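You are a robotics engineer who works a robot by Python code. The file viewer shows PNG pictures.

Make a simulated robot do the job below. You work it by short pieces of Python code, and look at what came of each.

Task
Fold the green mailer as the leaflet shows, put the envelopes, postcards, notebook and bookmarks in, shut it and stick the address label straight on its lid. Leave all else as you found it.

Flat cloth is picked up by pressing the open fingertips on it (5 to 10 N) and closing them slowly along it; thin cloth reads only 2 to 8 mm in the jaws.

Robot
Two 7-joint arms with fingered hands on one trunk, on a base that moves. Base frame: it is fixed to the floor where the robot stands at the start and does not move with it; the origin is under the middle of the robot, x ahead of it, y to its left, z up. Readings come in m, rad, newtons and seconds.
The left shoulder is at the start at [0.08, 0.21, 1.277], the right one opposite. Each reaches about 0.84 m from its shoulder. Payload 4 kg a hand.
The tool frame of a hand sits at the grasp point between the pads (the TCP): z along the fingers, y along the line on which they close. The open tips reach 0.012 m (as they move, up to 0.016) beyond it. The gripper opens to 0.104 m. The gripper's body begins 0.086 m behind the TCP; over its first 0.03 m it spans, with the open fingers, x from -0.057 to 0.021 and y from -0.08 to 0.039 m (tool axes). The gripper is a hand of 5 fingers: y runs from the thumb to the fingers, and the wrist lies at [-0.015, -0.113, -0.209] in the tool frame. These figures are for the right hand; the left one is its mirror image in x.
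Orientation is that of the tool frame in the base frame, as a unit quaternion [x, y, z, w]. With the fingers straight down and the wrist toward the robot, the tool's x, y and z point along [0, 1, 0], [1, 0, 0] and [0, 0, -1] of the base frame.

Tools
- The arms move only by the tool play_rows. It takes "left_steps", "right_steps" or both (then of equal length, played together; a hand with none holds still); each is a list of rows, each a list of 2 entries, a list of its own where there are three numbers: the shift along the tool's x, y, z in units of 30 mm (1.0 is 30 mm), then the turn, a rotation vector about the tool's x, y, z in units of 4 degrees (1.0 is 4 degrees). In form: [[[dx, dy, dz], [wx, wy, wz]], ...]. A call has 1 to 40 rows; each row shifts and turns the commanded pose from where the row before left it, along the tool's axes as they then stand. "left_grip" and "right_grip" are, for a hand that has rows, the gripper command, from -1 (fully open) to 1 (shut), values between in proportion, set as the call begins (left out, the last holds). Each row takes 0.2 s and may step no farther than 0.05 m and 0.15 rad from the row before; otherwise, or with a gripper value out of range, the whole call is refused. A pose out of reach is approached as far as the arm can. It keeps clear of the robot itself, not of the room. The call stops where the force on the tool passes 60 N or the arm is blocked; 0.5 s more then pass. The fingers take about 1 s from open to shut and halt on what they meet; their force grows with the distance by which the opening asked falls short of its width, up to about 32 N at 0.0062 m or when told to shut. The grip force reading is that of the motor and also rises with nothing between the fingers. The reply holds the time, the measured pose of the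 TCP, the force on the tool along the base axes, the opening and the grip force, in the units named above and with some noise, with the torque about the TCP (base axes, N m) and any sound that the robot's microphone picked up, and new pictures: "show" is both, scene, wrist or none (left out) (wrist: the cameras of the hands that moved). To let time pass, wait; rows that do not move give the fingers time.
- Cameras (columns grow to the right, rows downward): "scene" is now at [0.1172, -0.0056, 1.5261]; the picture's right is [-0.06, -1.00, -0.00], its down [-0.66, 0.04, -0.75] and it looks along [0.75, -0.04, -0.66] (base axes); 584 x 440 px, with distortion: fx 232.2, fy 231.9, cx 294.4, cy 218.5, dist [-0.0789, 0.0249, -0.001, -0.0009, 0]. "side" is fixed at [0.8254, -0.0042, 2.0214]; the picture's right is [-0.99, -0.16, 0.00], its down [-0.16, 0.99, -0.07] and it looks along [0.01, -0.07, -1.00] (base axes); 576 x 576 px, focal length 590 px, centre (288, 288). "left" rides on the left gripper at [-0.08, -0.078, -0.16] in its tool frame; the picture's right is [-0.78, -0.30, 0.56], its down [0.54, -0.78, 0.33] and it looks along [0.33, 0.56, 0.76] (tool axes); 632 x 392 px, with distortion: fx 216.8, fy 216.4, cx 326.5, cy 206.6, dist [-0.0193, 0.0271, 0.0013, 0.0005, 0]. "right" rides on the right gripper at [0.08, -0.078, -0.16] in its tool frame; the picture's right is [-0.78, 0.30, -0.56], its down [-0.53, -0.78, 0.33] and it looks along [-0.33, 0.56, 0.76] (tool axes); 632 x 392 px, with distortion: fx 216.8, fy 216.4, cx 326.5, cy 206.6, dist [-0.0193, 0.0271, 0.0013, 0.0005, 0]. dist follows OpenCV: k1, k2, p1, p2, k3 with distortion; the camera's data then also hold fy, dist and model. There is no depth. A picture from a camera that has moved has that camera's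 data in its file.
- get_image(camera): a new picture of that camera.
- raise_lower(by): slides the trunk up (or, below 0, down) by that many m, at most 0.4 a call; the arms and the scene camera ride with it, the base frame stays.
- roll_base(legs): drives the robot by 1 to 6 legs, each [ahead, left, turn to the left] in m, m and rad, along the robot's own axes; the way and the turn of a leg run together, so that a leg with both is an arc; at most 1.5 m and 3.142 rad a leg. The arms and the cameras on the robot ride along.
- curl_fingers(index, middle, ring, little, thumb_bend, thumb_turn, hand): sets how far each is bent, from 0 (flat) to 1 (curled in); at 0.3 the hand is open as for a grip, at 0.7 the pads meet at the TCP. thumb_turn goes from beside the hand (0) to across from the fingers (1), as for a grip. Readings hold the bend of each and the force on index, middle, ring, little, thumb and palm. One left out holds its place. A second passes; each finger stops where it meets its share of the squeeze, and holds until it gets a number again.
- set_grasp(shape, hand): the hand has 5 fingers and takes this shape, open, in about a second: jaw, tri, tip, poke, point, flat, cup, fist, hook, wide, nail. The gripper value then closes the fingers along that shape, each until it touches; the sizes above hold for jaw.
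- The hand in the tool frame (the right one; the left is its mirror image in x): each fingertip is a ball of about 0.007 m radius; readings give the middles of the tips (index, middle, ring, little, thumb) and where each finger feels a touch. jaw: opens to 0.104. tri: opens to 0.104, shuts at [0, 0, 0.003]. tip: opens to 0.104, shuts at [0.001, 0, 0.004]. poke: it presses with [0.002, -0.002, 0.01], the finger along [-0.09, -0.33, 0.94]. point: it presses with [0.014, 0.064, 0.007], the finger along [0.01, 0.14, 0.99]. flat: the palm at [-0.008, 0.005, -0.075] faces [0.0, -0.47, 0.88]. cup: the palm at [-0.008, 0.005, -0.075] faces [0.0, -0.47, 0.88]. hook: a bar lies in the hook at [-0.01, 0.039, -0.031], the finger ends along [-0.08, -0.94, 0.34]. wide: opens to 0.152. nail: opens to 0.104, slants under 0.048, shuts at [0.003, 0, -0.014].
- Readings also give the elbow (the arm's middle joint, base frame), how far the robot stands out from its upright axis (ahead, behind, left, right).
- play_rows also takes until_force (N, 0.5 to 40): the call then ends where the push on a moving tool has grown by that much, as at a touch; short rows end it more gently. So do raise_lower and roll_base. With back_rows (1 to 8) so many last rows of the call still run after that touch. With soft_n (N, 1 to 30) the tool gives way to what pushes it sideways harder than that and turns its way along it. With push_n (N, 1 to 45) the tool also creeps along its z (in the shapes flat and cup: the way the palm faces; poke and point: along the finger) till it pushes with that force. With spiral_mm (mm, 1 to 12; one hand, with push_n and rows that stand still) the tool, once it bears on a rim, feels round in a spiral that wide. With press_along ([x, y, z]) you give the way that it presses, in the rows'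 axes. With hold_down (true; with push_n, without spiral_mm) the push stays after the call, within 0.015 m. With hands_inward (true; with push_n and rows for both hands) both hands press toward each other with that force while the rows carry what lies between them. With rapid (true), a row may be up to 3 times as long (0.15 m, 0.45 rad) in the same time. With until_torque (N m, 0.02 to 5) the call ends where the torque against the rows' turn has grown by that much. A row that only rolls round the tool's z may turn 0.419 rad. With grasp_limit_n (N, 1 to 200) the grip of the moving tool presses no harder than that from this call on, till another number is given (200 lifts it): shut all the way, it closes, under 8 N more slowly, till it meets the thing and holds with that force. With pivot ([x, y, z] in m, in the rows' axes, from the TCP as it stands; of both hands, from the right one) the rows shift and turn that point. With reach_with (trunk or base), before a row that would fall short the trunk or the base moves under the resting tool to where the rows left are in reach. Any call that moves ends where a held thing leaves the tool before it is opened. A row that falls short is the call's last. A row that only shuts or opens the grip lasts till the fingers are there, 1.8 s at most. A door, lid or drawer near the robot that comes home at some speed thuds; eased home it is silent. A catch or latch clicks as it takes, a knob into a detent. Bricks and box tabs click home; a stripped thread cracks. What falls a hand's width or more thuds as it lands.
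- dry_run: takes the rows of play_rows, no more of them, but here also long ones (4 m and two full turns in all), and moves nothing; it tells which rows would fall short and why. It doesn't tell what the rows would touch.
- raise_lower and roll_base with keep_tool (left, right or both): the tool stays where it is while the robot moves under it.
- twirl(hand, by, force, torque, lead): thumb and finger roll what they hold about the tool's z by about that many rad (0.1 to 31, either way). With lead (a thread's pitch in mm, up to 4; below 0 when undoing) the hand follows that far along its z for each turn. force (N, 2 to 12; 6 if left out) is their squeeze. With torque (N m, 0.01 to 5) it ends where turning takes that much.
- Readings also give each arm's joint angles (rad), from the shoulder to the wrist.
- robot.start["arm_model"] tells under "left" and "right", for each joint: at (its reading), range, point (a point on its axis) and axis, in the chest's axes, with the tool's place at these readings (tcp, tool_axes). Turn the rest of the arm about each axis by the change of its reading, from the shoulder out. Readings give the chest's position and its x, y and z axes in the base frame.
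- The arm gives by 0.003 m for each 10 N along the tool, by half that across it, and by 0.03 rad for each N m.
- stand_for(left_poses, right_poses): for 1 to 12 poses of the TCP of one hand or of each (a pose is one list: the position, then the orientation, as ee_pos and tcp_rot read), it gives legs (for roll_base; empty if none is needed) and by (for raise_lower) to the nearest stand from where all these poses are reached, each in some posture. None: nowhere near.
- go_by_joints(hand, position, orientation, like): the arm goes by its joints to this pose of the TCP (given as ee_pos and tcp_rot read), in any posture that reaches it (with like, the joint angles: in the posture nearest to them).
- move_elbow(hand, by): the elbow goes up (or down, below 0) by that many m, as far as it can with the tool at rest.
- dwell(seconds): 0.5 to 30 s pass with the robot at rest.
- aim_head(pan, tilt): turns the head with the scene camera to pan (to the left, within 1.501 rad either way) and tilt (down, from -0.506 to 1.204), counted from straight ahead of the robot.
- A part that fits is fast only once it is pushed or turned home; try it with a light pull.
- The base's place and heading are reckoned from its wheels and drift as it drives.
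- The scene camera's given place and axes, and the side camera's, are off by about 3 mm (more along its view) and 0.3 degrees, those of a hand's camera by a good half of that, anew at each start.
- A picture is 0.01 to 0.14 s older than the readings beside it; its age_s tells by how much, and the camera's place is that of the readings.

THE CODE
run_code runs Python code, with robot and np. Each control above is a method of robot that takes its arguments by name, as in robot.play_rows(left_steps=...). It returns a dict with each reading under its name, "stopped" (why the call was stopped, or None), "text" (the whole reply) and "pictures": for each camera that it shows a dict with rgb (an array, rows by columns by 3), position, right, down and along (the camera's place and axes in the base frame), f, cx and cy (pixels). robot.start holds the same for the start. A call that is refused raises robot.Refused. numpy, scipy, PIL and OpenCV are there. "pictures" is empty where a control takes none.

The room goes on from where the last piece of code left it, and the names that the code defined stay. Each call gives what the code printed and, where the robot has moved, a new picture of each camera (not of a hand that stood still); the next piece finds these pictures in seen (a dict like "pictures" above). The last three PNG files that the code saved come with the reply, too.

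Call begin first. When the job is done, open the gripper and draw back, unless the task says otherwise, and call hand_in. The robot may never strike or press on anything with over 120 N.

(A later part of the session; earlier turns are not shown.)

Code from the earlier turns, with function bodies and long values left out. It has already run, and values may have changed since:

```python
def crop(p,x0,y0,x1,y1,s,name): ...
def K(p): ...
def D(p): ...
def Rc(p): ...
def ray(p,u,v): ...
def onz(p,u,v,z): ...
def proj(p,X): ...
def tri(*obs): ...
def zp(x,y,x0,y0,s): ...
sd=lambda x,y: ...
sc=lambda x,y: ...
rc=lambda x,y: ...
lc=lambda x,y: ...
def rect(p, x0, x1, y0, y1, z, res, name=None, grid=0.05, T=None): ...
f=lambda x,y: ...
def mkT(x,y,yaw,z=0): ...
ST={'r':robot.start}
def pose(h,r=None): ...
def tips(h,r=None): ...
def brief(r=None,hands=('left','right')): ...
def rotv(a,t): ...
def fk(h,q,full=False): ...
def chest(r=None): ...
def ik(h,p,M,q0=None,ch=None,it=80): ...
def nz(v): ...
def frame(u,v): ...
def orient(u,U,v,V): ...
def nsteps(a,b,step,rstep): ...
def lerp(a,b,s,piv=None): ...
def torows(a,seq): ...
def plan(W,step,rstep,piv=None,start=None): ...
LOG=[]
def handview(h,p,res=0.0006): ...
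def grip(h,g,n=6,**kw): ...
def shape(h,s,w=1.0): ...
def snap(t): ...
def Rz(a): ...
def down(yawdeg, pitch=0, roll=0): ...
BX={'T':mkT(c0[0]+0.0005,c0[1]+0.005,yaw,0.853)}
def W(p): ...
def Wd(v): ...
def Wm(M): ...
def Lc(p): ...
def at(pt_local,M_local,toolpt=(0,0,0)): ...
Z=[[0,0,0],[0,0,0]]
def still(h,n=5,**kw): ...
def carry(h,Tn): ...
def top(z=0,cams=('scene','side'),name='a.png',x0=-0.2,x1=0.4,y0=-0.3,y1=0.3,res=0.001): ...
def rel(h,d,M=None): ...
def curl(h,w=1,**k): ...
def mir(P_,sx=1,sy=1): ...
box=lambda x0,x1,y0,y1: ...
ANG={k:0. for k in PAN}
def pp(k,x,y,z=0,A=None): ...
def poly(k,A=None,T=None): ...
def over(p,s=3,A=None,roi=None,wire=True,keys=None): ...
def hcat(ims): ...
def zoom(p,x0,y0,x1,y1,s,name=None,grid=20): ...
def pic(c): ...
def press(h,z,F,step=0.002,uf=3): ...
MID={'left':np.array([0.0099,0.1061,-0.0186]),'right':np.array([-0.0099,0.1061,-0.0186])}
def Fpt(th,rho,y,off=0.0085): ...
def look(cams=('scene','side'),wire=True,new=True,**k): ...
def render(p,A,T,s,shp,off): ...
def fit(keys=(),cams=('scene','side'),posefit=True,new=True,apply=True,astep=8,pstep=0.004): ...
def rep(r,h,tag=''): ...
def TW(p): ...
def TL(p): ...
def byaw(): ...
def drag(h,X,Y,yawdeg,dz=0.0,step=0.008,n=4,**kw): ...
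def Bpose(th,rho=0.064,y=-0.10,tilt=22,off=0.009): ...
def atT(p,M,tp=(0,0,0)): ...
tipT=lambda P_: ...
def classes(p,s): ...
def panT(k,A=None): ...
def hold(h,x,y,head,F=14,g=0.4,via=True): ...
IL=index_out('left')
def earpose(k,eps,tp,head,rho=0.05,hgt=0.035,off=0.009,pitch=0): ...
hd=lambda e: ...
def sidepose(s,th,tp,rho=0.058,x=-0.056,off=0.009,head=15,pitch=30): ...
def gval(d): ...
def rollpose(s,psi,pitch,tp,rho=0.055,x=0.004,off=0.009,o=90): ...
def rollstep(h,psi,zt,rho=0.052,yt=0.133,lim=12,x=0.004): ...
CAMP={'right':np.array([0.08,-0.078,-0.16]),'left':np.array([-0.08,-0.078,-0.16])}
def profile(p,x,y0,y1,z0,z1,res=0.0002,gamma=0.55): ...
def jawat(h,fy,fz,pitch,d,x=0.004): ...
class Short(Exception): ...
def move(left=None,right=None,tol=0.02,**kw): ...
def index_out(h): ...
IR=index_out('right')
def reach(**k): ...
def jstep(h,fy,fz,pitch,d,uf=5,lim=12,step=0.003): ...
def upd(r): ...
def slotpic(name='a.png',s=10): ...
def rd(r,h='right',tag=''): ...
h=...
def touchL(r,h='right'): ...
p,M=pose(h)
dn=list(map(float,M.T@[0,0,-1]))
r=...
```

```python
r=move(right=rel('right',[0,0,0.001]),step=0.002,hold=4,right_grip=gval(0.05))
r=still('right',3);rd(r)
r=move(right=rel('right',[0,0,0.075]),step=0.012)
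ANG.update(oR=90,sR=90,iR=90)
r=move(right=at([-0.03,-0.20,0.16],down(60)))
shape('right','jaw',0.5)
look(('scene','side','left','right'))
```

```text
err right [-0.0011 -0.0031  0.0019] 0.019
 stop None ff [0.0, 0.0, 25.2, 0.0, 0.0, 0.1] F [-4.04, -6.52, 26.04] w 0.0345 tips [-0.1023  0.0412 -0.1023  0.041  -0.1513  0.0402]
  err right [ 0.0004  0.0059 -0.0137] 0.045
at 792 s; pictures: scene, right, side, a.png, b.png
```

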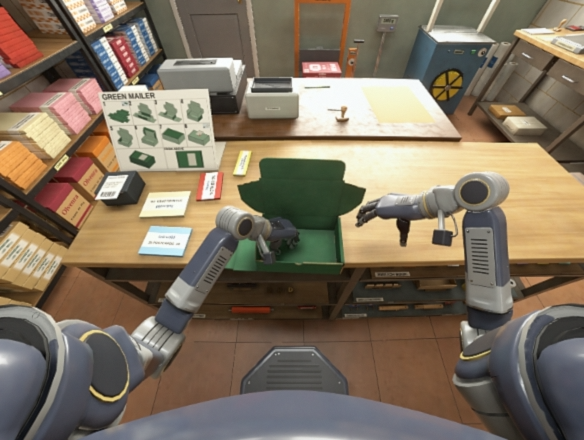

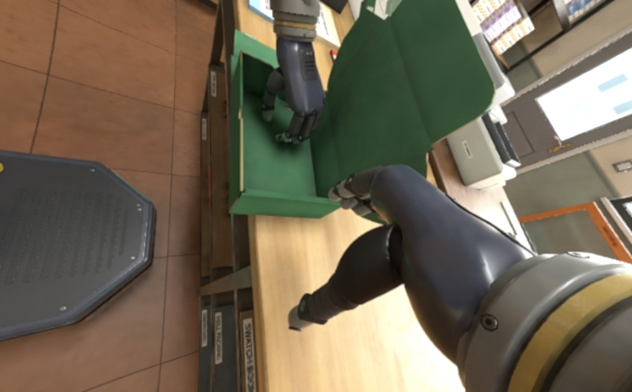

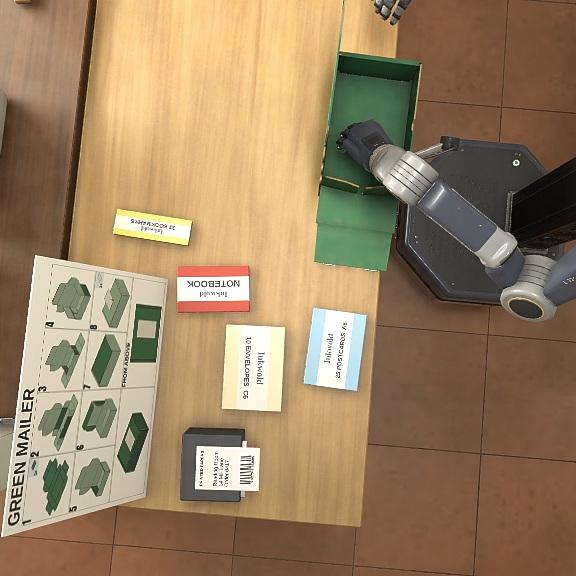

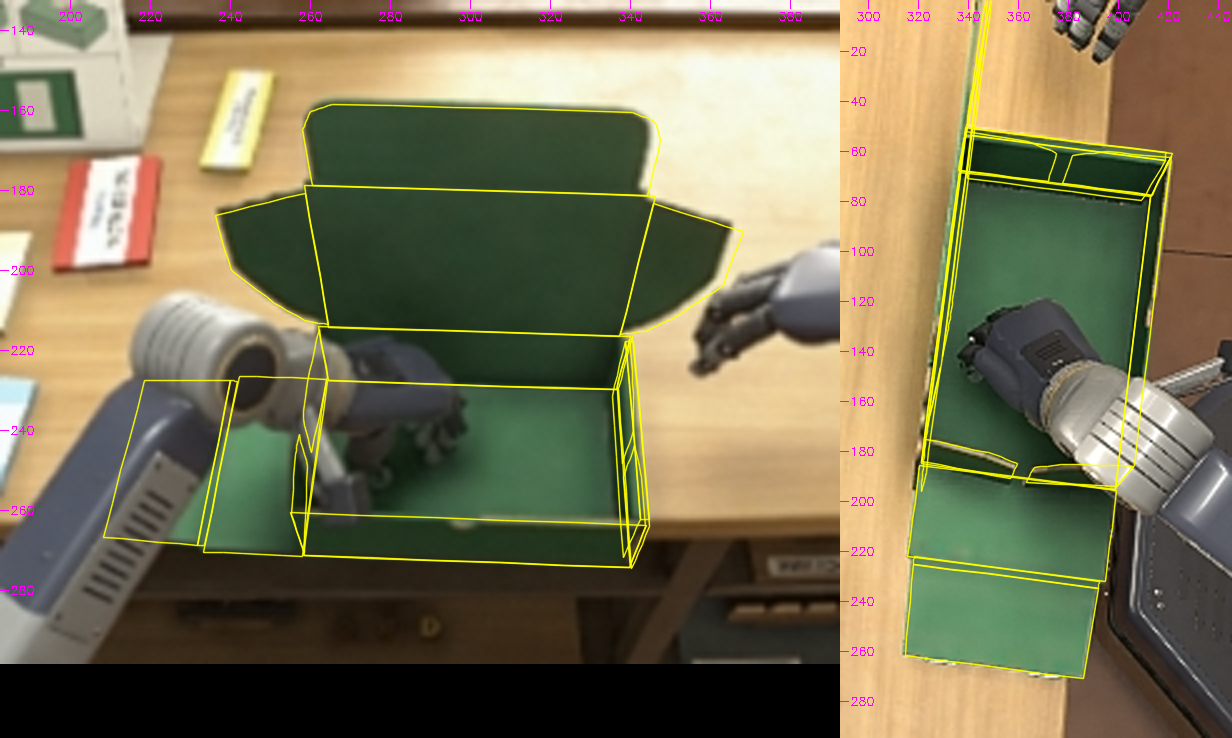

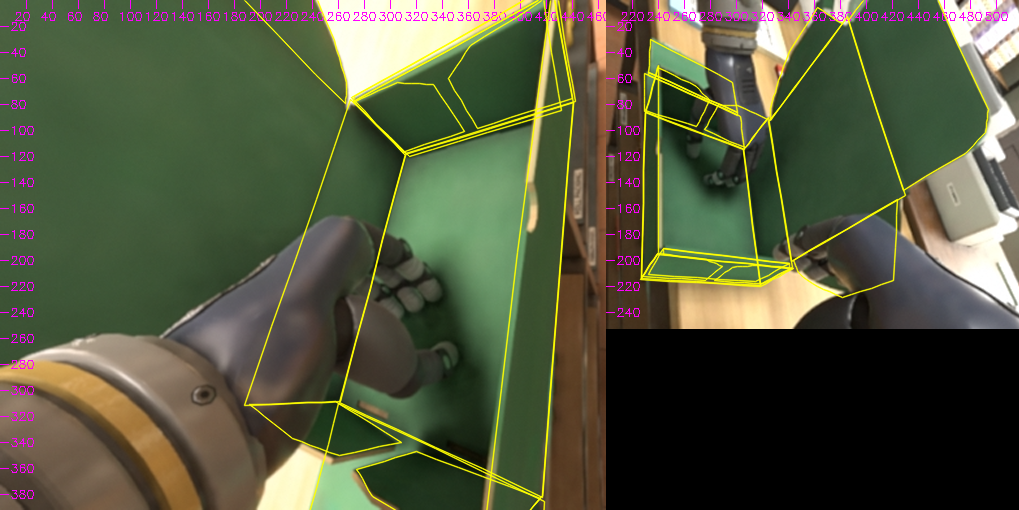

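```python
print(MID,IL,IR,CAMP)
r=move(left=[rel('left',[0,0,0.03]),at([-0.02,0.07,0.12],down(-55)),at([-0.06,0.22,0.15],down(-55))],step=0.02)
fit((),posefit=True)
look(('scene','side','left'))
```

```text
{'left': array([ 0.0099,  0.1061, -0.0186]), 'right': array([-0.0099,  0.1061, -0.0186])} [-0.0115  0.0963 -0.0257] [ 0.0108  0.0943 -0.0214] {'right': array([ 0.08 , -0.078, -0.16 ]), 'left': array([-0.08 , -0.078, -0.16 ])}
  err left [ 0.0018  0.0011 -0.0057] 0.002
fit d [0.002  0.0009] yaw 2.06 {} cost 16239
at 801 s; pictures: scene, left, side, a.png, b.png
```

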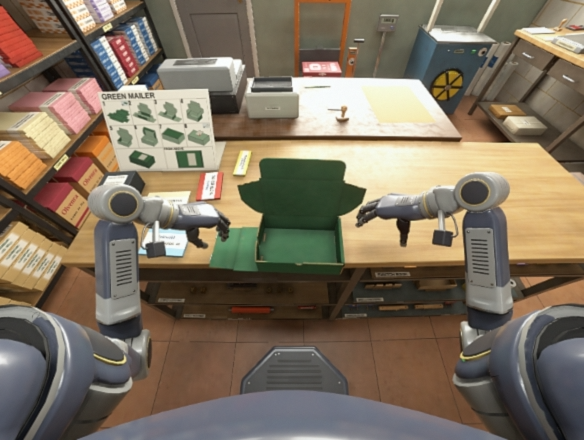

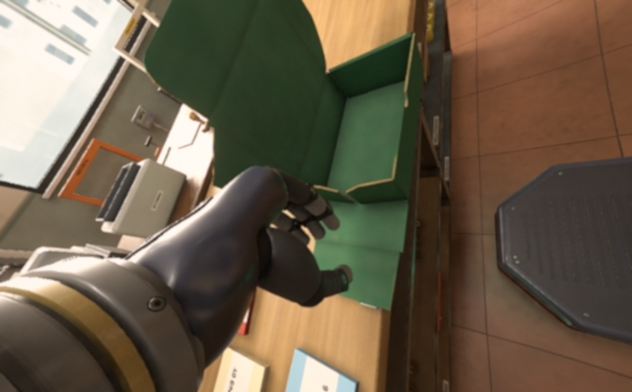

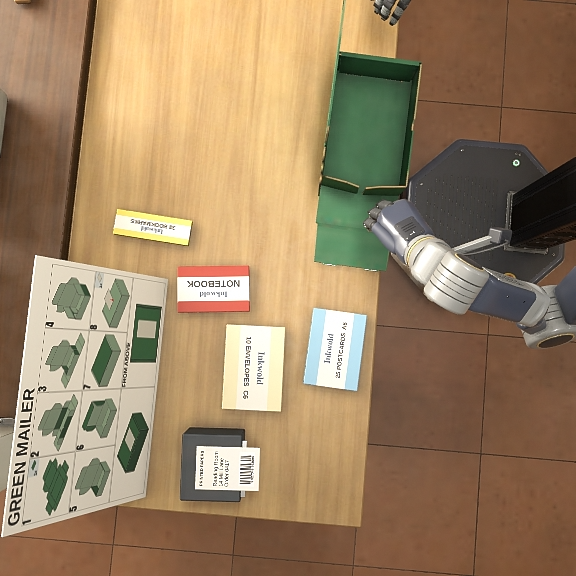

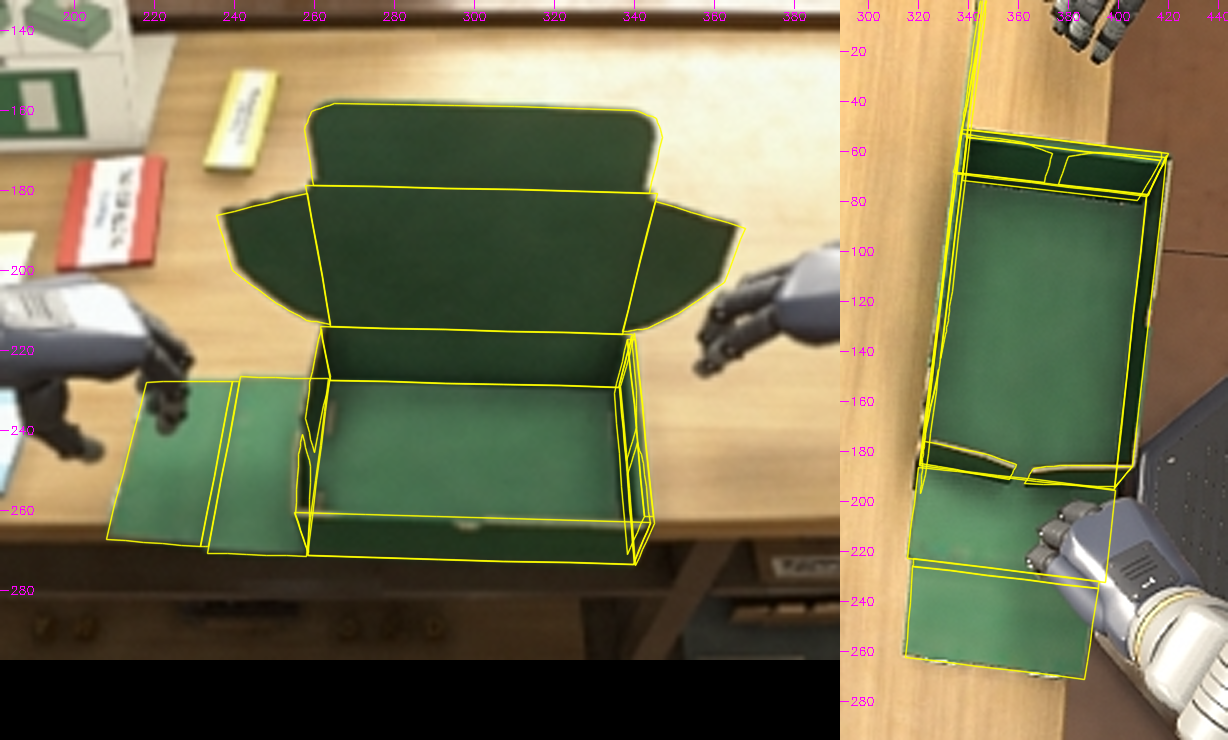

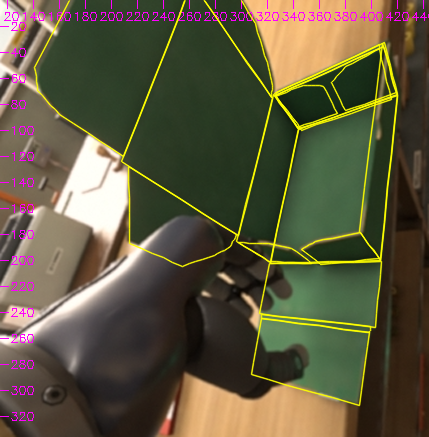

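```python
fit(('F','B','lid'),posefit=True,new=False,astep=2,pstep=0.002)
r=hold('right',-0.005,-0.048,55)
IL=index_out('left')
print('table edge local x at y=.18',[Lc(TW([0,y,0]))[:2] for y in (0.15,0.2)])
ws=[sidepose('L',-25,IL,x=-0.11),sidepose('L',-8,IL,x=-0.068)]+[sidepose('L',t,IL,x=-0.066) for t in (10,30,60,90,110)]
r=move(left=ws,piv={'left':IL},dry=True)
for w in ws: print(Lc(w[0]),Lc(w[0]+w[1]@IL))
print(ST['r']['left_fingertips'])
```

```text
fit d [0. 0.] yaw 2.06 {'F': 90.0, 'B': 89.5, 'lid': -0.5} cost 16218
STOP stopped in row 9 (right hand): the force on the tool changed by as much as was asked; the commanded pose now lies on the row's line, as far along as the tool got
  err right [-0.0021 -0.001   0.0084] 0.002
hold right [11.9, 0.2, 0.1, 0.0, 0.1, 0.1] [ 0.0017 -0.0299  0.0091  0.0163 -0.0376  0.0088 -0.0135 -0.0576  0.0116]
[[-0.0127, 0.0961, -0.0246], [0.0101, -0.0076, -0.0565], [0.0249, -0.008, -0.0623], [0.0366, -0.0087, -0.067], [-0.018, 0.0313, -0.0269]]
table edge local x at y=.18 [array([-0.0539,  0.145 ]), array([-0.0557,  0.195 ])]
every row is in reach
left fingertips at the last pose, as now bent (base frame): [[0.661, -0.314, 0.919], [0.563, -0.269, 0.895], [0.562, -0.254, 0.899], [0.563, -0.241, 0.903], [0.604, -0.307, 0.888]]
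[-0.1752  0.2014 -0.102 ] [-0.11    0.1708 -0.0327]
[-0.1332  0.2088 -0.0863] [-0.068   0.1782 -0.017 ]
[-0.1312  0.2113 -0.0681] [-0.066   0.1807  0.0012]
[-0.1312  0.2074 -0.0481] [-0.066   0.1767  0.0212]
[-0.1312  0.1894 -0.0236] [-0.066   0.1588  0.0457]
[-0.1312  0.1616 -0.0114] [-0.066  0.131  0.058]
[-0.1312  0.1412 -0.0118] [-0.066   0.1106  0.0576]
[[-0.0127, 0.0961, -0.0246], [0.0101, -0.0076, -0.0565], [0.0249, -0.008, -0.0623], [0.0366, -0.0087, -0.067], [-0.018, 0.0313, -0.0269]]
at 821 s; pictures: scene, right, left, side
```

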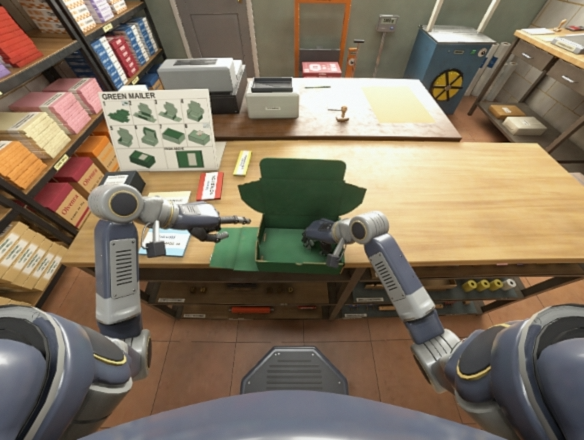

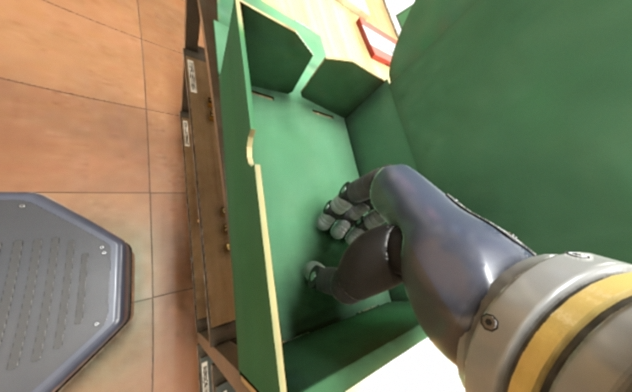

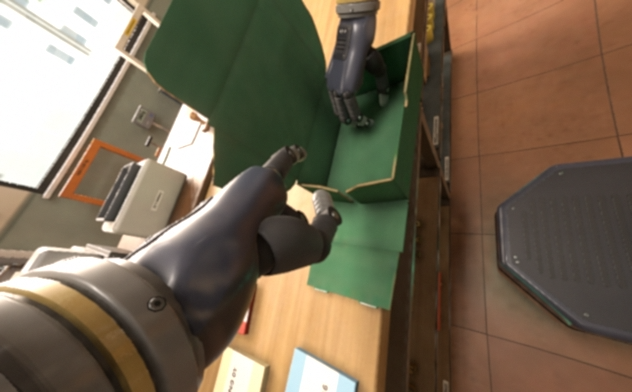

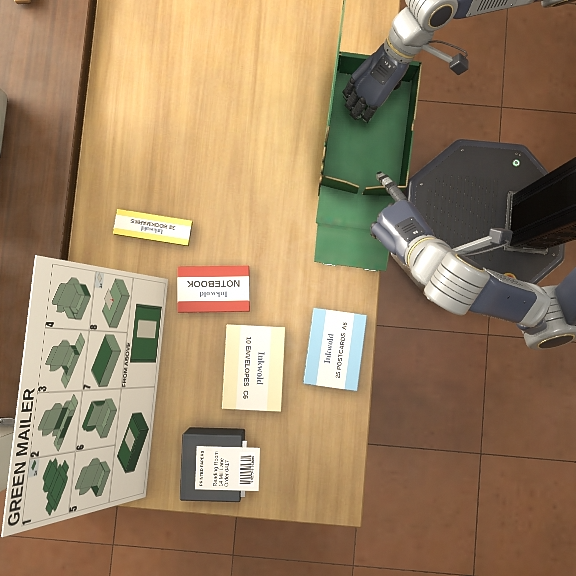

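```python
r=ST['r'];print(r['right_finger forces'],r['right_fingertips'],Lc(tips('right')))
r=move(left=[at([-0.14,0.19,0.10],down(-15,30),IL),sidepose('L',-25,IL,x=-0.11)],piv={'left':IL})
r=move(left=sidepose('L',-10,IL,x=-0.068),piv={'left':IL},step=0.005,until_force=4,hold=2)
print(Lc(tips('left'))[0],r['left_finger forces'],r['right_finger forces'])
look(('scene','side','left'))
```

```text
[5.1, 0.0, 0.0, 0.0, 9.4, 0.0] [[0.0059, 0.0238, 0.0038], [-0.0106, 0.0231, 0.0039], [-0.0265, 0.0227, 0.0001], [-0.0431, 0.0251, -0.0113], [-0.0005, -0.0234, 0.0029]] [[ 0.0034 -0.0246  0.0082]
 [ 0.0165 -0.0346  0.0082]
 [ 0.0294 -0.0439  0.012 ]
 [ 0.0443 -0.0514  0.0235]
 [-0.0182 -0.067   0.0091]]
[-0.0696  0.1767 -0.0193] [0.0, 0.1, 0.0, 0.1, 0.1, 0.1] [7.2, 0.0, 0.0, 0.0, 6.6, 0.0]
at 827 s; pictures: scene, left, side, a.png, b.png
```

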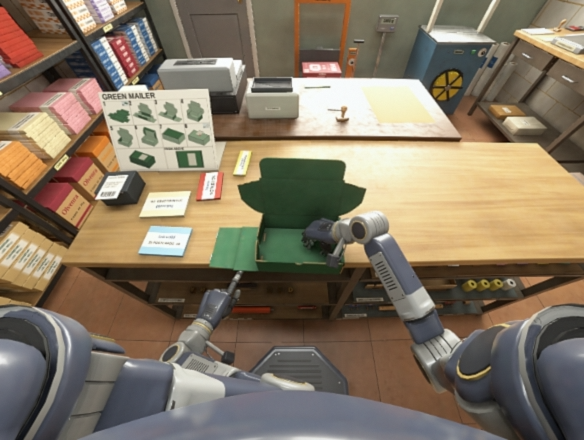

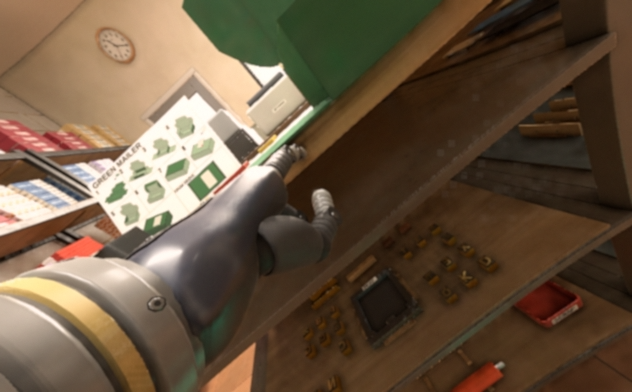

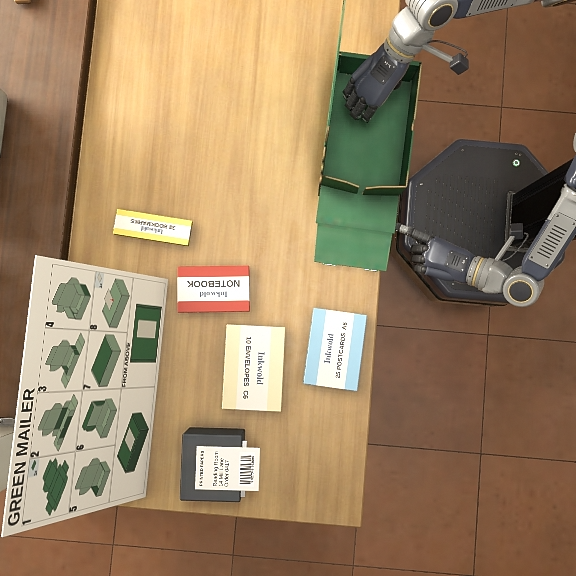

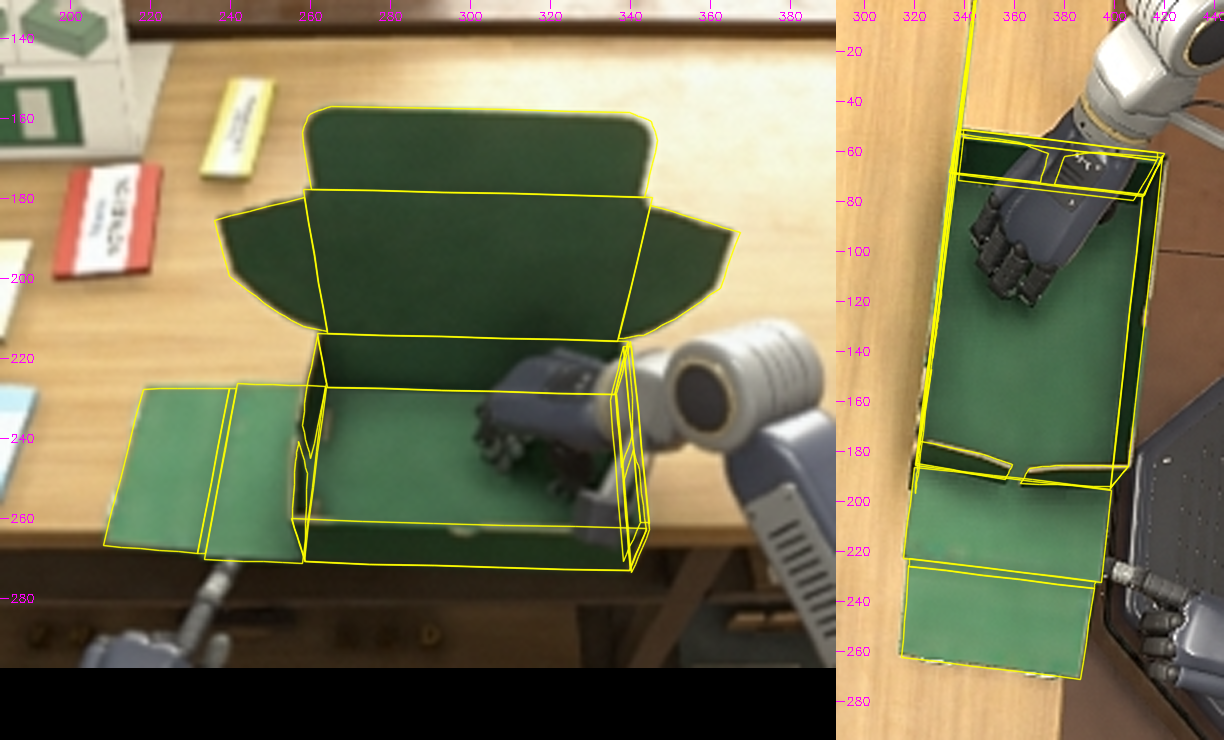

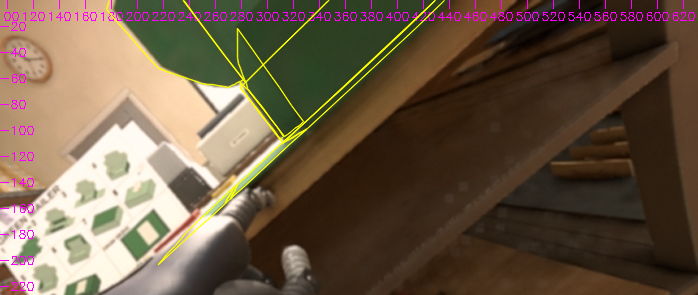

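```python
for i in range(128,172):
    r=LOG[i];h='right';t=Lc(tips(h,r));p,M=pose(h,r);Ml=BX['T'][:3,:3].T@M
    print(i,r['t'],r[h+'_shape'],'idx',np.round(t[0],3),'mid',np.round(t[1,1:],3),'th',np.round(t[4,1:],3),'pitch',round(np.degrees(np.arcsin(Ml[2,1]))),'hd',round(np.degrees(np.arctan2(Ml[1,1],Ml[0,1]))),r[h+'_finger forces'],r.get(h+'_mean force'),(r['stopped'] or '')[28:50])
for ths in ([(0,-0.068),(10,-0.067),(20,-0.062)],[(35,-0.058),(50,-0.056),(65,-0.056)],[(75,-0.056),(85,-0.056)]):
    r=move(left=[sidepose('L',t,IL,x=x) for t,x in ths],piv={'left':IL},step=0.005,until_force=6,hold=3)
    rep(r,'left',str(ths[-1]));print(Lc(tips('left'))[0])
    if r['stopped']:break
ANG['oL']=85
look(('scene','side','right'))
```

```text
128 604.4 jaw idx [-0.015 -0.079  0.066] mid [-0.076  0.066] th [-0.131  0.061] pitch 7 hd 89 [1.2, 1.1, 0.0, 0.0, 1.6, 0.0] [0.34, 0.51, 1.56] 
129 609.0 jaw idx [-0.015 -0.084  0.097] mid [-0.082  0.098] th [-0.169  0.088] pitch 7 hd 89 [0.1, 0.1, 0.1, 0.1, 0.0, 0.0] [0.07, 0.02, 0.32] 
130 611.1 jaw idx [ 0.003 -0.202  0.158] mid [-0.208  0.158] th [-0.28  0.13] pitch 20 hd 69 [0.1, 0.0, 0.0, 0.1, 0.0, 0.1] None 
131 617.8 jaw idx [ 0.007 -0.219  0.042] mid [-0.236  0.043] th [-0.223  0.032] pitch 35 hd -5 [0.0, 0.0, 0.1, 0.0, 0.0, 0.0] None 
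132 622.0 jaw idx [-0.007 -0.208  0.159] mid [-0.214  0.159] th [-0.229  0.153] pitch 20 hd 69 [0.1, 0.1, 0.0, 0.1, 0.0, 0.1] None 
133 626.4 jaw idx [-0.017 -0.098  0.108] mid [-0.098  0.108] th [-0.167  0.084] pitch 20 hd 89 [0.1, 0.1, 0.0, 0.1, 0.0, 0.0] None 
134 628.4 jaw idx [-0.017 -0.086  0.095] mid [-0.085  0.096] th [-0.154  0.071] pitch 20 hd 90 [0.0, 0.2, 0.0, 0.0, 0.1, 0.0] [-0.16, -0.03, 0.01] 
135 630.3 jaw idx [-0.015 -0.077  0.092] mid [-0.076  0.092] th [-0.146  0.068] pitch 20 hd 89 [0.1, 0.2, 0.0, 0.0, 0.4, 0.1] [-0.14, -0.46, 0.22] 
136 632.2 jaw idx [-0.015 -0.07   0.08 ] mid [-0.069  0.08 ] th [-0.14  0.06] pitch 17 hd 89 [0.0, 1.8, 0.0, 0.1, 0.1, 0.0] [0.5, 0.02, 1.31] 
137 633.7 jaw idx [-0.016 -0.071  0.077] mid [-0.069  0.079] th [-0.142  0.06 ] pitch 14 hd 90 [0.2, 6.3, 0.0, 0.1, 0.1, 0.1] [0.89, 2.2, 5.3] 
138 635.0 jaw idx [-0.016 -0.069  0.076] mid [-0.07   0.075] th [-0.14  0.06] pitch 13 hd 90 [0.0, 6.2, 0.0, 0.1, 0.4, 0.0] None ): the force on the to
139 637.8 jaw idx [-0.016 -0.143  0.16 ] mid [-0.143  0.159] th [-0.212  0.137] pitch 19 hd 89 [0.0, 0.0, 0.1, 0.1, 0.1, 0.0] None 
140 640.0 jaw idx [-0.017 -0.235  0.198] mid [-0.241  0.197] th [-0.305  0.186] pitch 10 hd 70 [0.0, 0.0, 0.0, 0.0, 0.0, 0.0] None 
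141 647.8 fingers idx [ 0.145 -0.083  0.246] mid [-0.192  0.26 ] th [-0.143  0.237] pitch 10 hd 71 [0.1, 0.1, 0.0, 0.0, 0.0, 0.0] None 
142 652.7 fingers idx [ 0.049 -0.084  0.253] mid [-0.192  0.268] th [-0.143  0.245] pitch 10 hd 72 [1.0, 0.0, 0.0, 0.0, 0.0, 0.0] [1.17, 0.42, 0.25] 
143 659.1 fingers idx [ 0.133 -0.17   0.266] mid [-0.279  0.28 ] th [-0.23   0.257] pitch 10 hd 72 [0.0, 0.0, 0.0, 0.0, 0.0, 0.0] None 
144 662.9 fingers idx [-0.094 -0.126  0.155] mid [-0.199  0.178] th [-0.155  0.151] pitch 5 hd 31 [0.0, 0.1, 0.0, 0.0, 0.1, 0.1] None 
145 671.3 fingers idx [-0.085 -0.081  0.077] mid [-0.147  0.088] th [-0.105  0.062] pitch 6 hd 24 [5.5, 0.1, 0.1, 0.0, 0.1, 0.1] [-1.11, -2.17, 6.43] 
146 673.6 fingers idx [-0.117 -0.123  0.118] mid [-0.186  0.145] th [-0.144  0.118] pitch 4 hd 25 [0.0, 0.0, 0.1, 0.0, 0.0, 0.1] None 
147 680.4 jaw idx [-0.043 -0.247  0.126] mid [-0.256  0.126] th [-0.314  0.127] pitch 0 hd 59 [0.0, 0.1, 0.1, 0.1, 0.0, 0.0] None 
148 697.2 fingers idx [-0.112 -0.071  0.055] mid [-0.152  0.064] th [-0.102  0.044] pitch 15 hd 37 [0.0, 0.0, 0.0, 0.0, 0.1, 0.0] None 
149 699.1 fingers idx [-0.098 -0.072  0.054] mid [-0.153  0.064] th [-0.103  0.044] pitch 15 hd 37 [0.0, 0.1, 0.0, 0.1, 0.0, 0.0] [0.25, -0.16, -0.06] 
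150 700.4 fingers idx [-0.093 -0.069  0.054] mid [-0.151  0.063] th [-0.101  0.043] pitch 15 hd 37 [0.7, 0.0, 0.0, 0.0, 0.0, 0.0] [-0.17, 0.07, 0.0] 
151 701.9 fingers idx [-0.087 -0.07   0.056] mid [-0.153  0.063] th [-0.102  0.043] pitch 15 hd 38 [4.3, 0.1, 0.1, 0.1, 0.0, 0.0] [-3.48, -0.24, 0.59] 
152 703.4 fingers idx [-0.109 -0.068  0.061] mid [-0.15   0.065] th [-0.101  0.045] pitch 15 hd 37 [0.1, 0.0, 0.0, 0.1, 0.0, 0.0] None 
153 707.0 fingers idx [-0.047 -0.253  0.127] mid [-0.352  0.156] th [-0.302  0.129] pitch 5 hd 59 [0.0, 0.0, 0.0, 0.0, 0.1, 0.0] None 
154 708.3 fingers idx [-0.026 -0.173  0.189] mid [-0.279  0.208] th [-0.229  0.184] pitch 10 hd 69 [0.0, 0.0, 0.0, 0.1, 0.1, 0.0] None 
155 715.3 jaw idx [-0.014 -0.097  0.1  ] mid [-0.096  0.099] th [-0.165  0.075] pitch 20 hd 90 [0.2, 0.1, 0.0, 0.0, 0.1, 0.0] None 
156 716.8 jaw idx [-0.015 -0.077  0.1  ] mid [-0.076  0.1  ] th [-0.144  0.074] pitch 22 hd 89 [0.1, 0.0, 0.0, 0.1, 0.6, 0.0] None 
157 718.9 jaw idx [-0.016 -0.067  0.093] mid [-0.066  0.092] th [-0.134  0.065] pitch 22 hd 90 [0.0, 0.1, 0.0, 0.0, 0.6, 0.0] [0.03, -0.77, 0.1] 
158 720.6 jaw idx [-0.014 -0.061  0.081] mid [-0.061  0.081] th [-0.131  0.058] pitch 18 hd 89 [0.0, 0.2, 0.0, 0.1, 0.5, 0.0] [0.31, -0.85, 0.46] 
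159 722.3 jaw idx [-0.016 -0.068  0.073] mid [-0.069  0.072] th [-0.129  0.058] pitch 15 hd 89 [0.0, 0.3, 0.0, 0.0, 1.3, 0.0] [0.42, -1.97, 1.48] 
160 723.6 jaw idx [-0.017 -0.061  0.063] mid [-0.059  0.063] th [-0.134  0.048] pitch 12 hd 90 [0.5, 0.3, 0.1, 0.0, 0.0, 0.1] [-0.2, -0.15, 0.64] 
161 725.2 jaw idx [-0.015 -0.068  0.052] mid [-0.067  0.052] th [-0.128  0.044] pitch 9 hd 90 [0.9, 0.0, 0.1, 0.0, 1.6, 0.0] [-0.5, -0.83, 1.61] 
162 726.6 jaw idx [-0.016 -0.065  0.042] mid [-0.066  0.043] th [-0.135  0.037] pitch 6 hd 89 [0.0, 0.8, 0.0, 0.1, 0.0, 0.0] [-0.15, -0.48, 1.38] ): the held thing left
163 728.3 jaw idx [-0.016 -0.079  0.039] mid [-0.077  0.039] th [-0.128  0.037] pitch 4 hd 90 [0.8, 0.1, 0.3, 0.0, 2.5, 0.0] [-0.1, -1.15, 0.57] 
164 730.3 jaw idx [-0.015 -0.083  0.031] mid [-0.084  0.033] th [-0.129  0.031] pitch 2 hd 90 [0.5, 0.0, 1.0, 0.1, 0.7, 0.1] [0.18, -0.85, 1.95] 
165 733.0 jaw idx [-0.017 -0.094  0.026] mid [-0.095  0.024] th [-0.129  0.027] pitch 0 hd 89 [0.7, 0.2, 0.6, 0.0, 0.4, 0.1] [0.14, -0.68, 1.89] 
166 734.6 jaw idx [-0.015 -0.104  0.02 ] mid [-0.103  0.021] th [-0.127  0.023] pitch 0 hd 90 [4.3, 1.5, 0.0, 0.0, 7.8, 0.1] [-0.77, -2.18, 2.35] 
167 736.1 jaw idx [-0.016 -0.107  0.021] mid [-0.108  0.022] th [-0.128  0.023] pitch 0 hd 90 [6.2, 2.2, 0.2, 0.5, 9.4, 0.0] [0.69, -0.42, 2.58] 
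168 741.7 jaw idx [-0.016 -0.099  0.026] mid [-0.098  0.026] th [-0.142  0.027] pitch 0 hd 90 [1.0, 0.1, 0.1, 0.1, 0.0, 0.0] None 
169 754.1 jaw idx [-0.014 -0.074  0.041] mid [-0.074  0.041] th [-0.143  0.042] pitch 0 hd 89 [0.1, 0.2, 0.1, 0.0, 0.0, 0.1] None 
170 755.9 jaw idx [-0.012 -0.078  0.12 ] mid [-0.077  0.12 ] th [-0.146  0.115] pitch 5 hd 89 [0.0, 0.0, 0.0, 0.0, 0.0, 0.1] None 
171 762.2 tri idx [-0.021 -0.08   0.07 ] mid [-0.08   0.071] th [-0.149  0.071] pitch 0 hd 90 [0.1, 0.1, 0.1, 0.0, 0.0, 0.0] None 
(20, -0.062) ff [1.3, 0.0, 0.0, 0.1, 0.0, 0.1] F [-0.59, 0.36, -2.05] other [1.03, 0.75, 13.81] []
[-0.0631  0.1843  0.0053]
(65, -0.056) ff [1.4, 0.1, 0.0, 0.0, 0.0, 0.0] F [-0.47, 1.46, -0.67] other [0.28, 0.25, 13.95] []
[-0.0532  0.1608  0.0566]
(85, -0.056) ff [2.5, 0.1, 0.0, 0.0, 0.0, 0.1] F [0.19, 2.06, -0.3] other [1.07, -0.48, 14.4] []
[-0.0579  0.1323  0.0521]
at 836 s; pictures: scene, left, side, a.png, b.png
```

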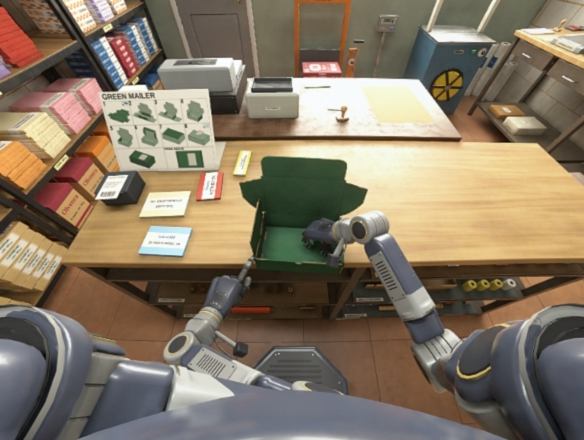

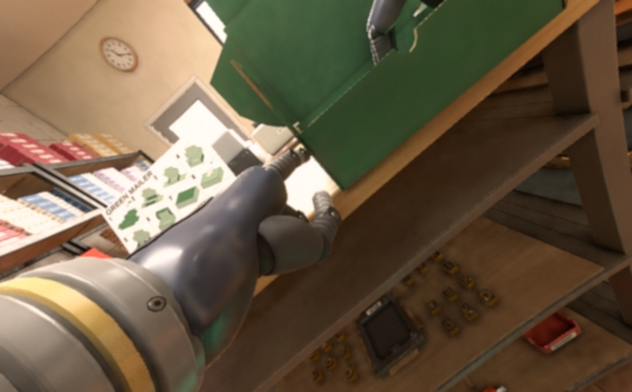

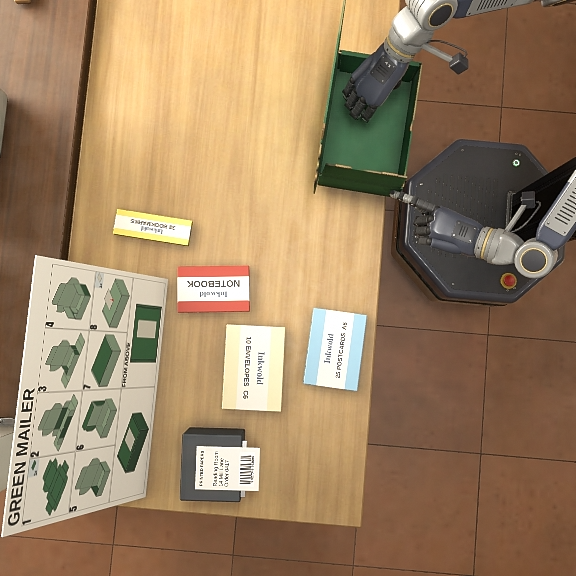

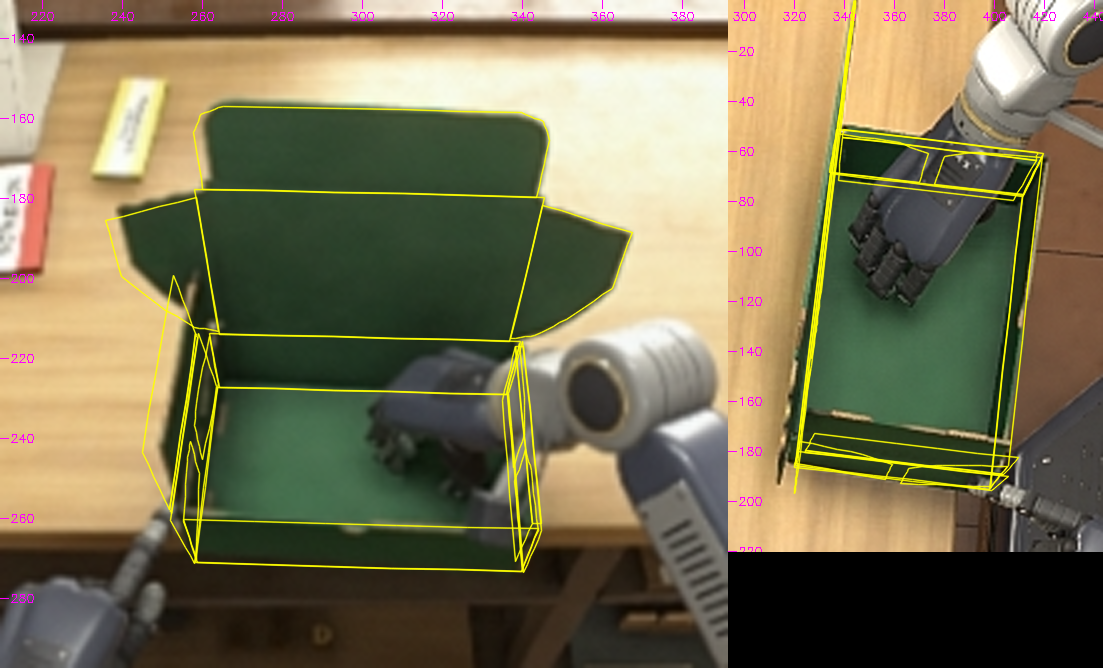

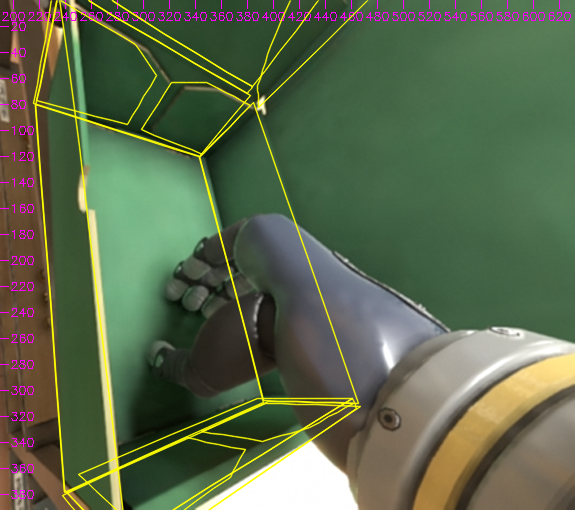

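```python
ANG['oL']=90
fit(('oL','B','lid','F'),posefit=True,astep=3,pstep=0.003)
look(('scene','side','left','right'))
```

```text
fit d [ 0.003  -0.0009] yaw 0.35 {'oL': 91.5, 'B': 89.1, 'lid': -0.5, 'F': 89.2} cost 14551
at 836 s; pictures: a.png, b.png
```

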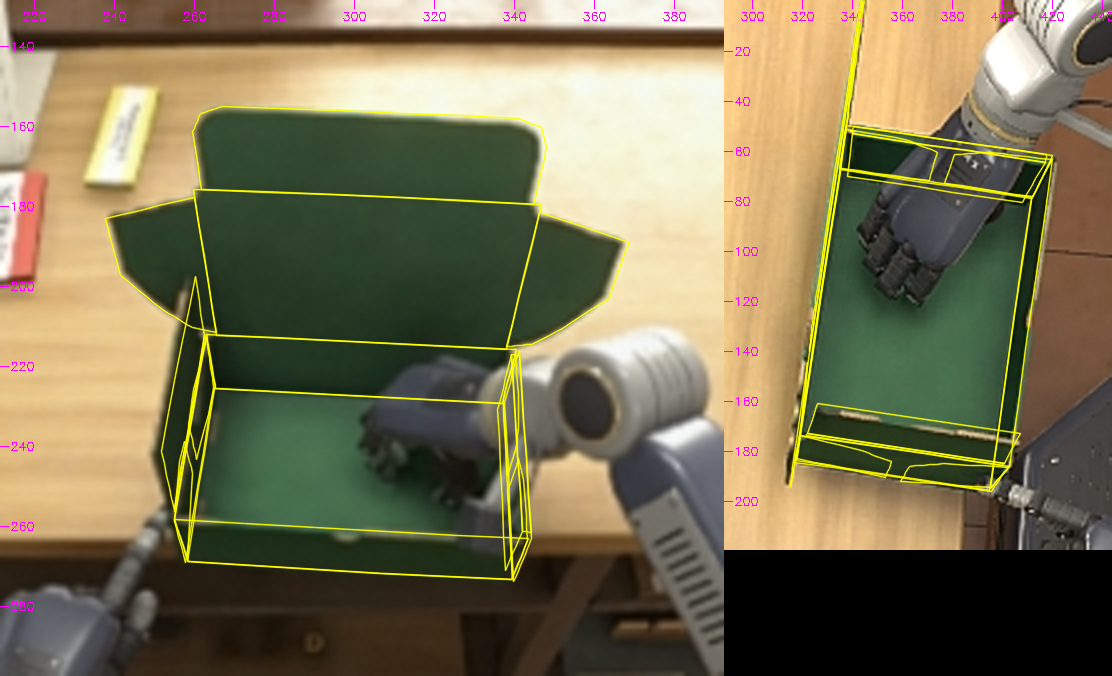

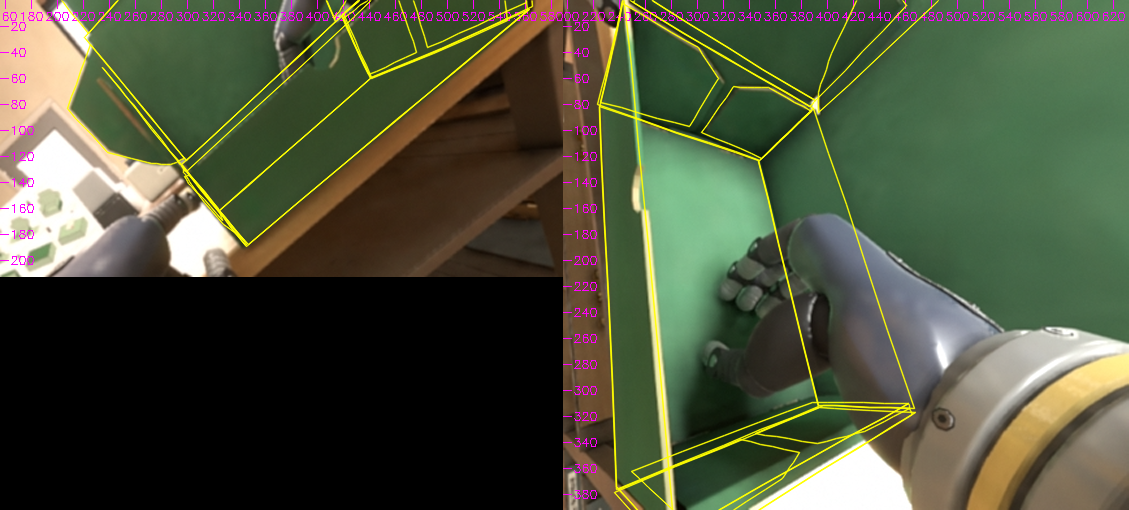

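```python
for i in range(110,129):
    r=LOG[i];h='right';t=Lc(tips(h,r));p,M=pose(h,r);Ml=BX['T'][:3,:3].T@M
    print(i,r['t'],r[h+'_shape'],'idx',np.round(t[0],3),'mid',np.round(t[1,1:],3),'th',np.round(t[4,1:],3),'pitch',round(np.degrees(np.arcsin(Ml[2,1]))),'hd',round(np.degrees(np.arctan2(Ml[1,1],Ml[0,1]))),r[h+'_finger forces'],r.get(h+'_mean force'),(r['stopped'] or '')[28:50])
r=move(left=[sidepose('L',t,IL,x=-0.056) for t in (75,60,45)],piv={'left':IL},step=0.008)
r=move(left=[at([-0.09,0.23,0.05],down(-20,25),IL),at([-0.06,0.29,0.13],down(-50,15),IL)],piv={'left':IL})
shape('left','jaw',0.5);grip('left',gval(0.075),5);ST['dleft']=0.074
ANG['oL']=62
fit(('oL','B','lid','F'),posefit=True,astep=3,pstep=0.002)
look(('scene','side','left','right'))
```

```text
110 551.3 fingers idx [-0.054 -0.181 -0.023] mid [-0.231 -0.046] th [-0.193 -0.052] pitch 30 hd 16 [0.1, 0.0, 0.0, 0.0, 0.1, 0.0] None 
111 554.2 fingers idx [-0.057 -0.179  0.017] mid [-0.229 -0.011] th [-0.191 -0.018] pitch 30 hd 16 [1.9, 0.1, 0.0, 0.1, 0.0, 0.1] [-0.16, -0.48, -2.22] 
112 556.9 fingers idx [-0.056 -0.18   0.044] mid [-0.22   0.013] th [-0.181  0.007] pitch 30 hd 16 [1.6, 0.1, 0.0, 0.1, 0.0, 0.0] [0.07, -1.37, -1.41] 
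113 559.5 fingers idx [-0.06  -0.16   0.045] mid [-0.204  0.029] th [-0.165  0.023] pitch 30 hd 16 [1.2, 0.1, 0.0, 0.1, 0.0, 0.0] [0.27, -1.65, -0.67] 
114 562.3 fingers idx [-0.056 -0.133  0.05 ] mid [-0.19   0.034] th [-0.151  0.027] pitch 30 hd 16 [2.2, 0.1, 0.0, 0.0, 0.0, 0.0] [0.05, -1.52, -0.09] 
115 564.2 fingers idx [-0.053 -0.136  0.054] mid [-0.179  0.036] th [-0.14  0.03] pitch 30 hd 16 [1.4, 0.0, 0.0, 0.1, 0.1, 0.0] [0.21, -2.42, 0.49] 
116 568.1 fingers idx [-0.068 -0.271  0.082] mid [-0.338  0.086] th [-0.295  0.068] pitch 15 hd 26 [0.1, 0.0, 0.0, 0.0, 0.0, 0.1] None 
117 569.9 fingers idx [ 0.005 -0.246  0.172] mid [-0.35   0.187] th [-0.3    0.164] pitch 10 hd 61 [0.0, 0.0, 0.0, 0.0, 0.1, 0.1] None 
118 576.1 jaw idx [-0.005 -0.279  0.137] mid [-0.285  0.138] th [-0.382  0.121] pitch 10 hd 61 [0.1, 0.1, 0.1, 0.0, 0.1, 0.0] None 
119 577.7 jaw idx [-0.005 -0.279  0.136] mid [-0.284  0.138] th [-0.381  0.121] pitch 10 hd 61 [0.1, 0.1, 0.0, 0.1, 0.0, 0.1] None 
120 579.9 jaw idx [-0.006 -0.278  0.136] mid [-0.284  0.137] th [-0.381  0.12 ] pitch 10 hd 61 [0.0, 0.0, 0.1, 0.0, 0.1, 0.0] None : the force on the too
121 586.0 jaw idx [-0.014 -0.22   0.094] mid [-0.219  0.094] th [-0.288  0.07 ] pitch 20 hd 91 [0.0, 0.0, 0.0, 0.1, 0.1, 0.0] None 
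122 592.0 jaw idx [-0.017 -0.104  0.133] mid [-0.102  0.133] th [-0.172  0.108] pitch 20 hd 91 [0.1, 1.3, 0.0, 0.0, 0.1, 0.0] [0.36, -1.31, 0.31] 
123 594.5 jaw idx [-0.016 -0.079  0.113] mid [-0.078  0.113] th [-0.147  0.089] pitch 20 hd 91 [1.9, 0.0, 0.0, 0.0, 0.1, 0.0] [-0.79, -1.62, 1.7] 
124 596.5 jaw idx [-0.014 -0.066  0.088] mid [-0.066  0.088] th [-0.135  0.064] pitch 20 hd 91 [0.0, 3.3, 0.0, 0.1, 0.1, 0.0] [-0.11, -1.63, 3.2] 
125 598.6 jaw idx [-0.017 -0.065  0.073] mid [-0.064  0.074] th [-0.134  0.056] pitch 16 hd 91 [0.1, 3.4, 0.1, 0.0, 0.0, 0.1] [0.89, -0.19, 3.78] 
126 600.6 jaw idx [-0.016 -0.067  0.063] mid [-0.066  0.062] th [-0.133  0.048] pitch 13 hd 91 [0.5, 10.1, 0.0, 0.0, 0.1, 0.1] [-1.83, 0.83, 11.66] 
127 602.3 jaw idx [-0.017 -0.066  0.058] mid [-0.063  0.058] th [-0.128  0.048] pitch 10 hd 91 [12.5, 12.4, 3.7, 0.0, 0.9, 0.0] [-1.25, 3.16, 31.34] 
128 604.4 jaw idx [-0.015 -0.078  0.066] mid [-0.075  0.066] th [-0.13   0.061] pitch 7 hd 91 [1.2, 1.1, 0.0, 0.0, 1.6, 0.0] [0.34, 0.51, 1.56] 
fit d [0.     0.0035] yaw 0.2 {'oL': 59.0, 'B': 89.1, 'lid': -0.1, 'F': 89.6} cost 15583
at 845 s; pictures: scene, left, side, a.png, b.png
```

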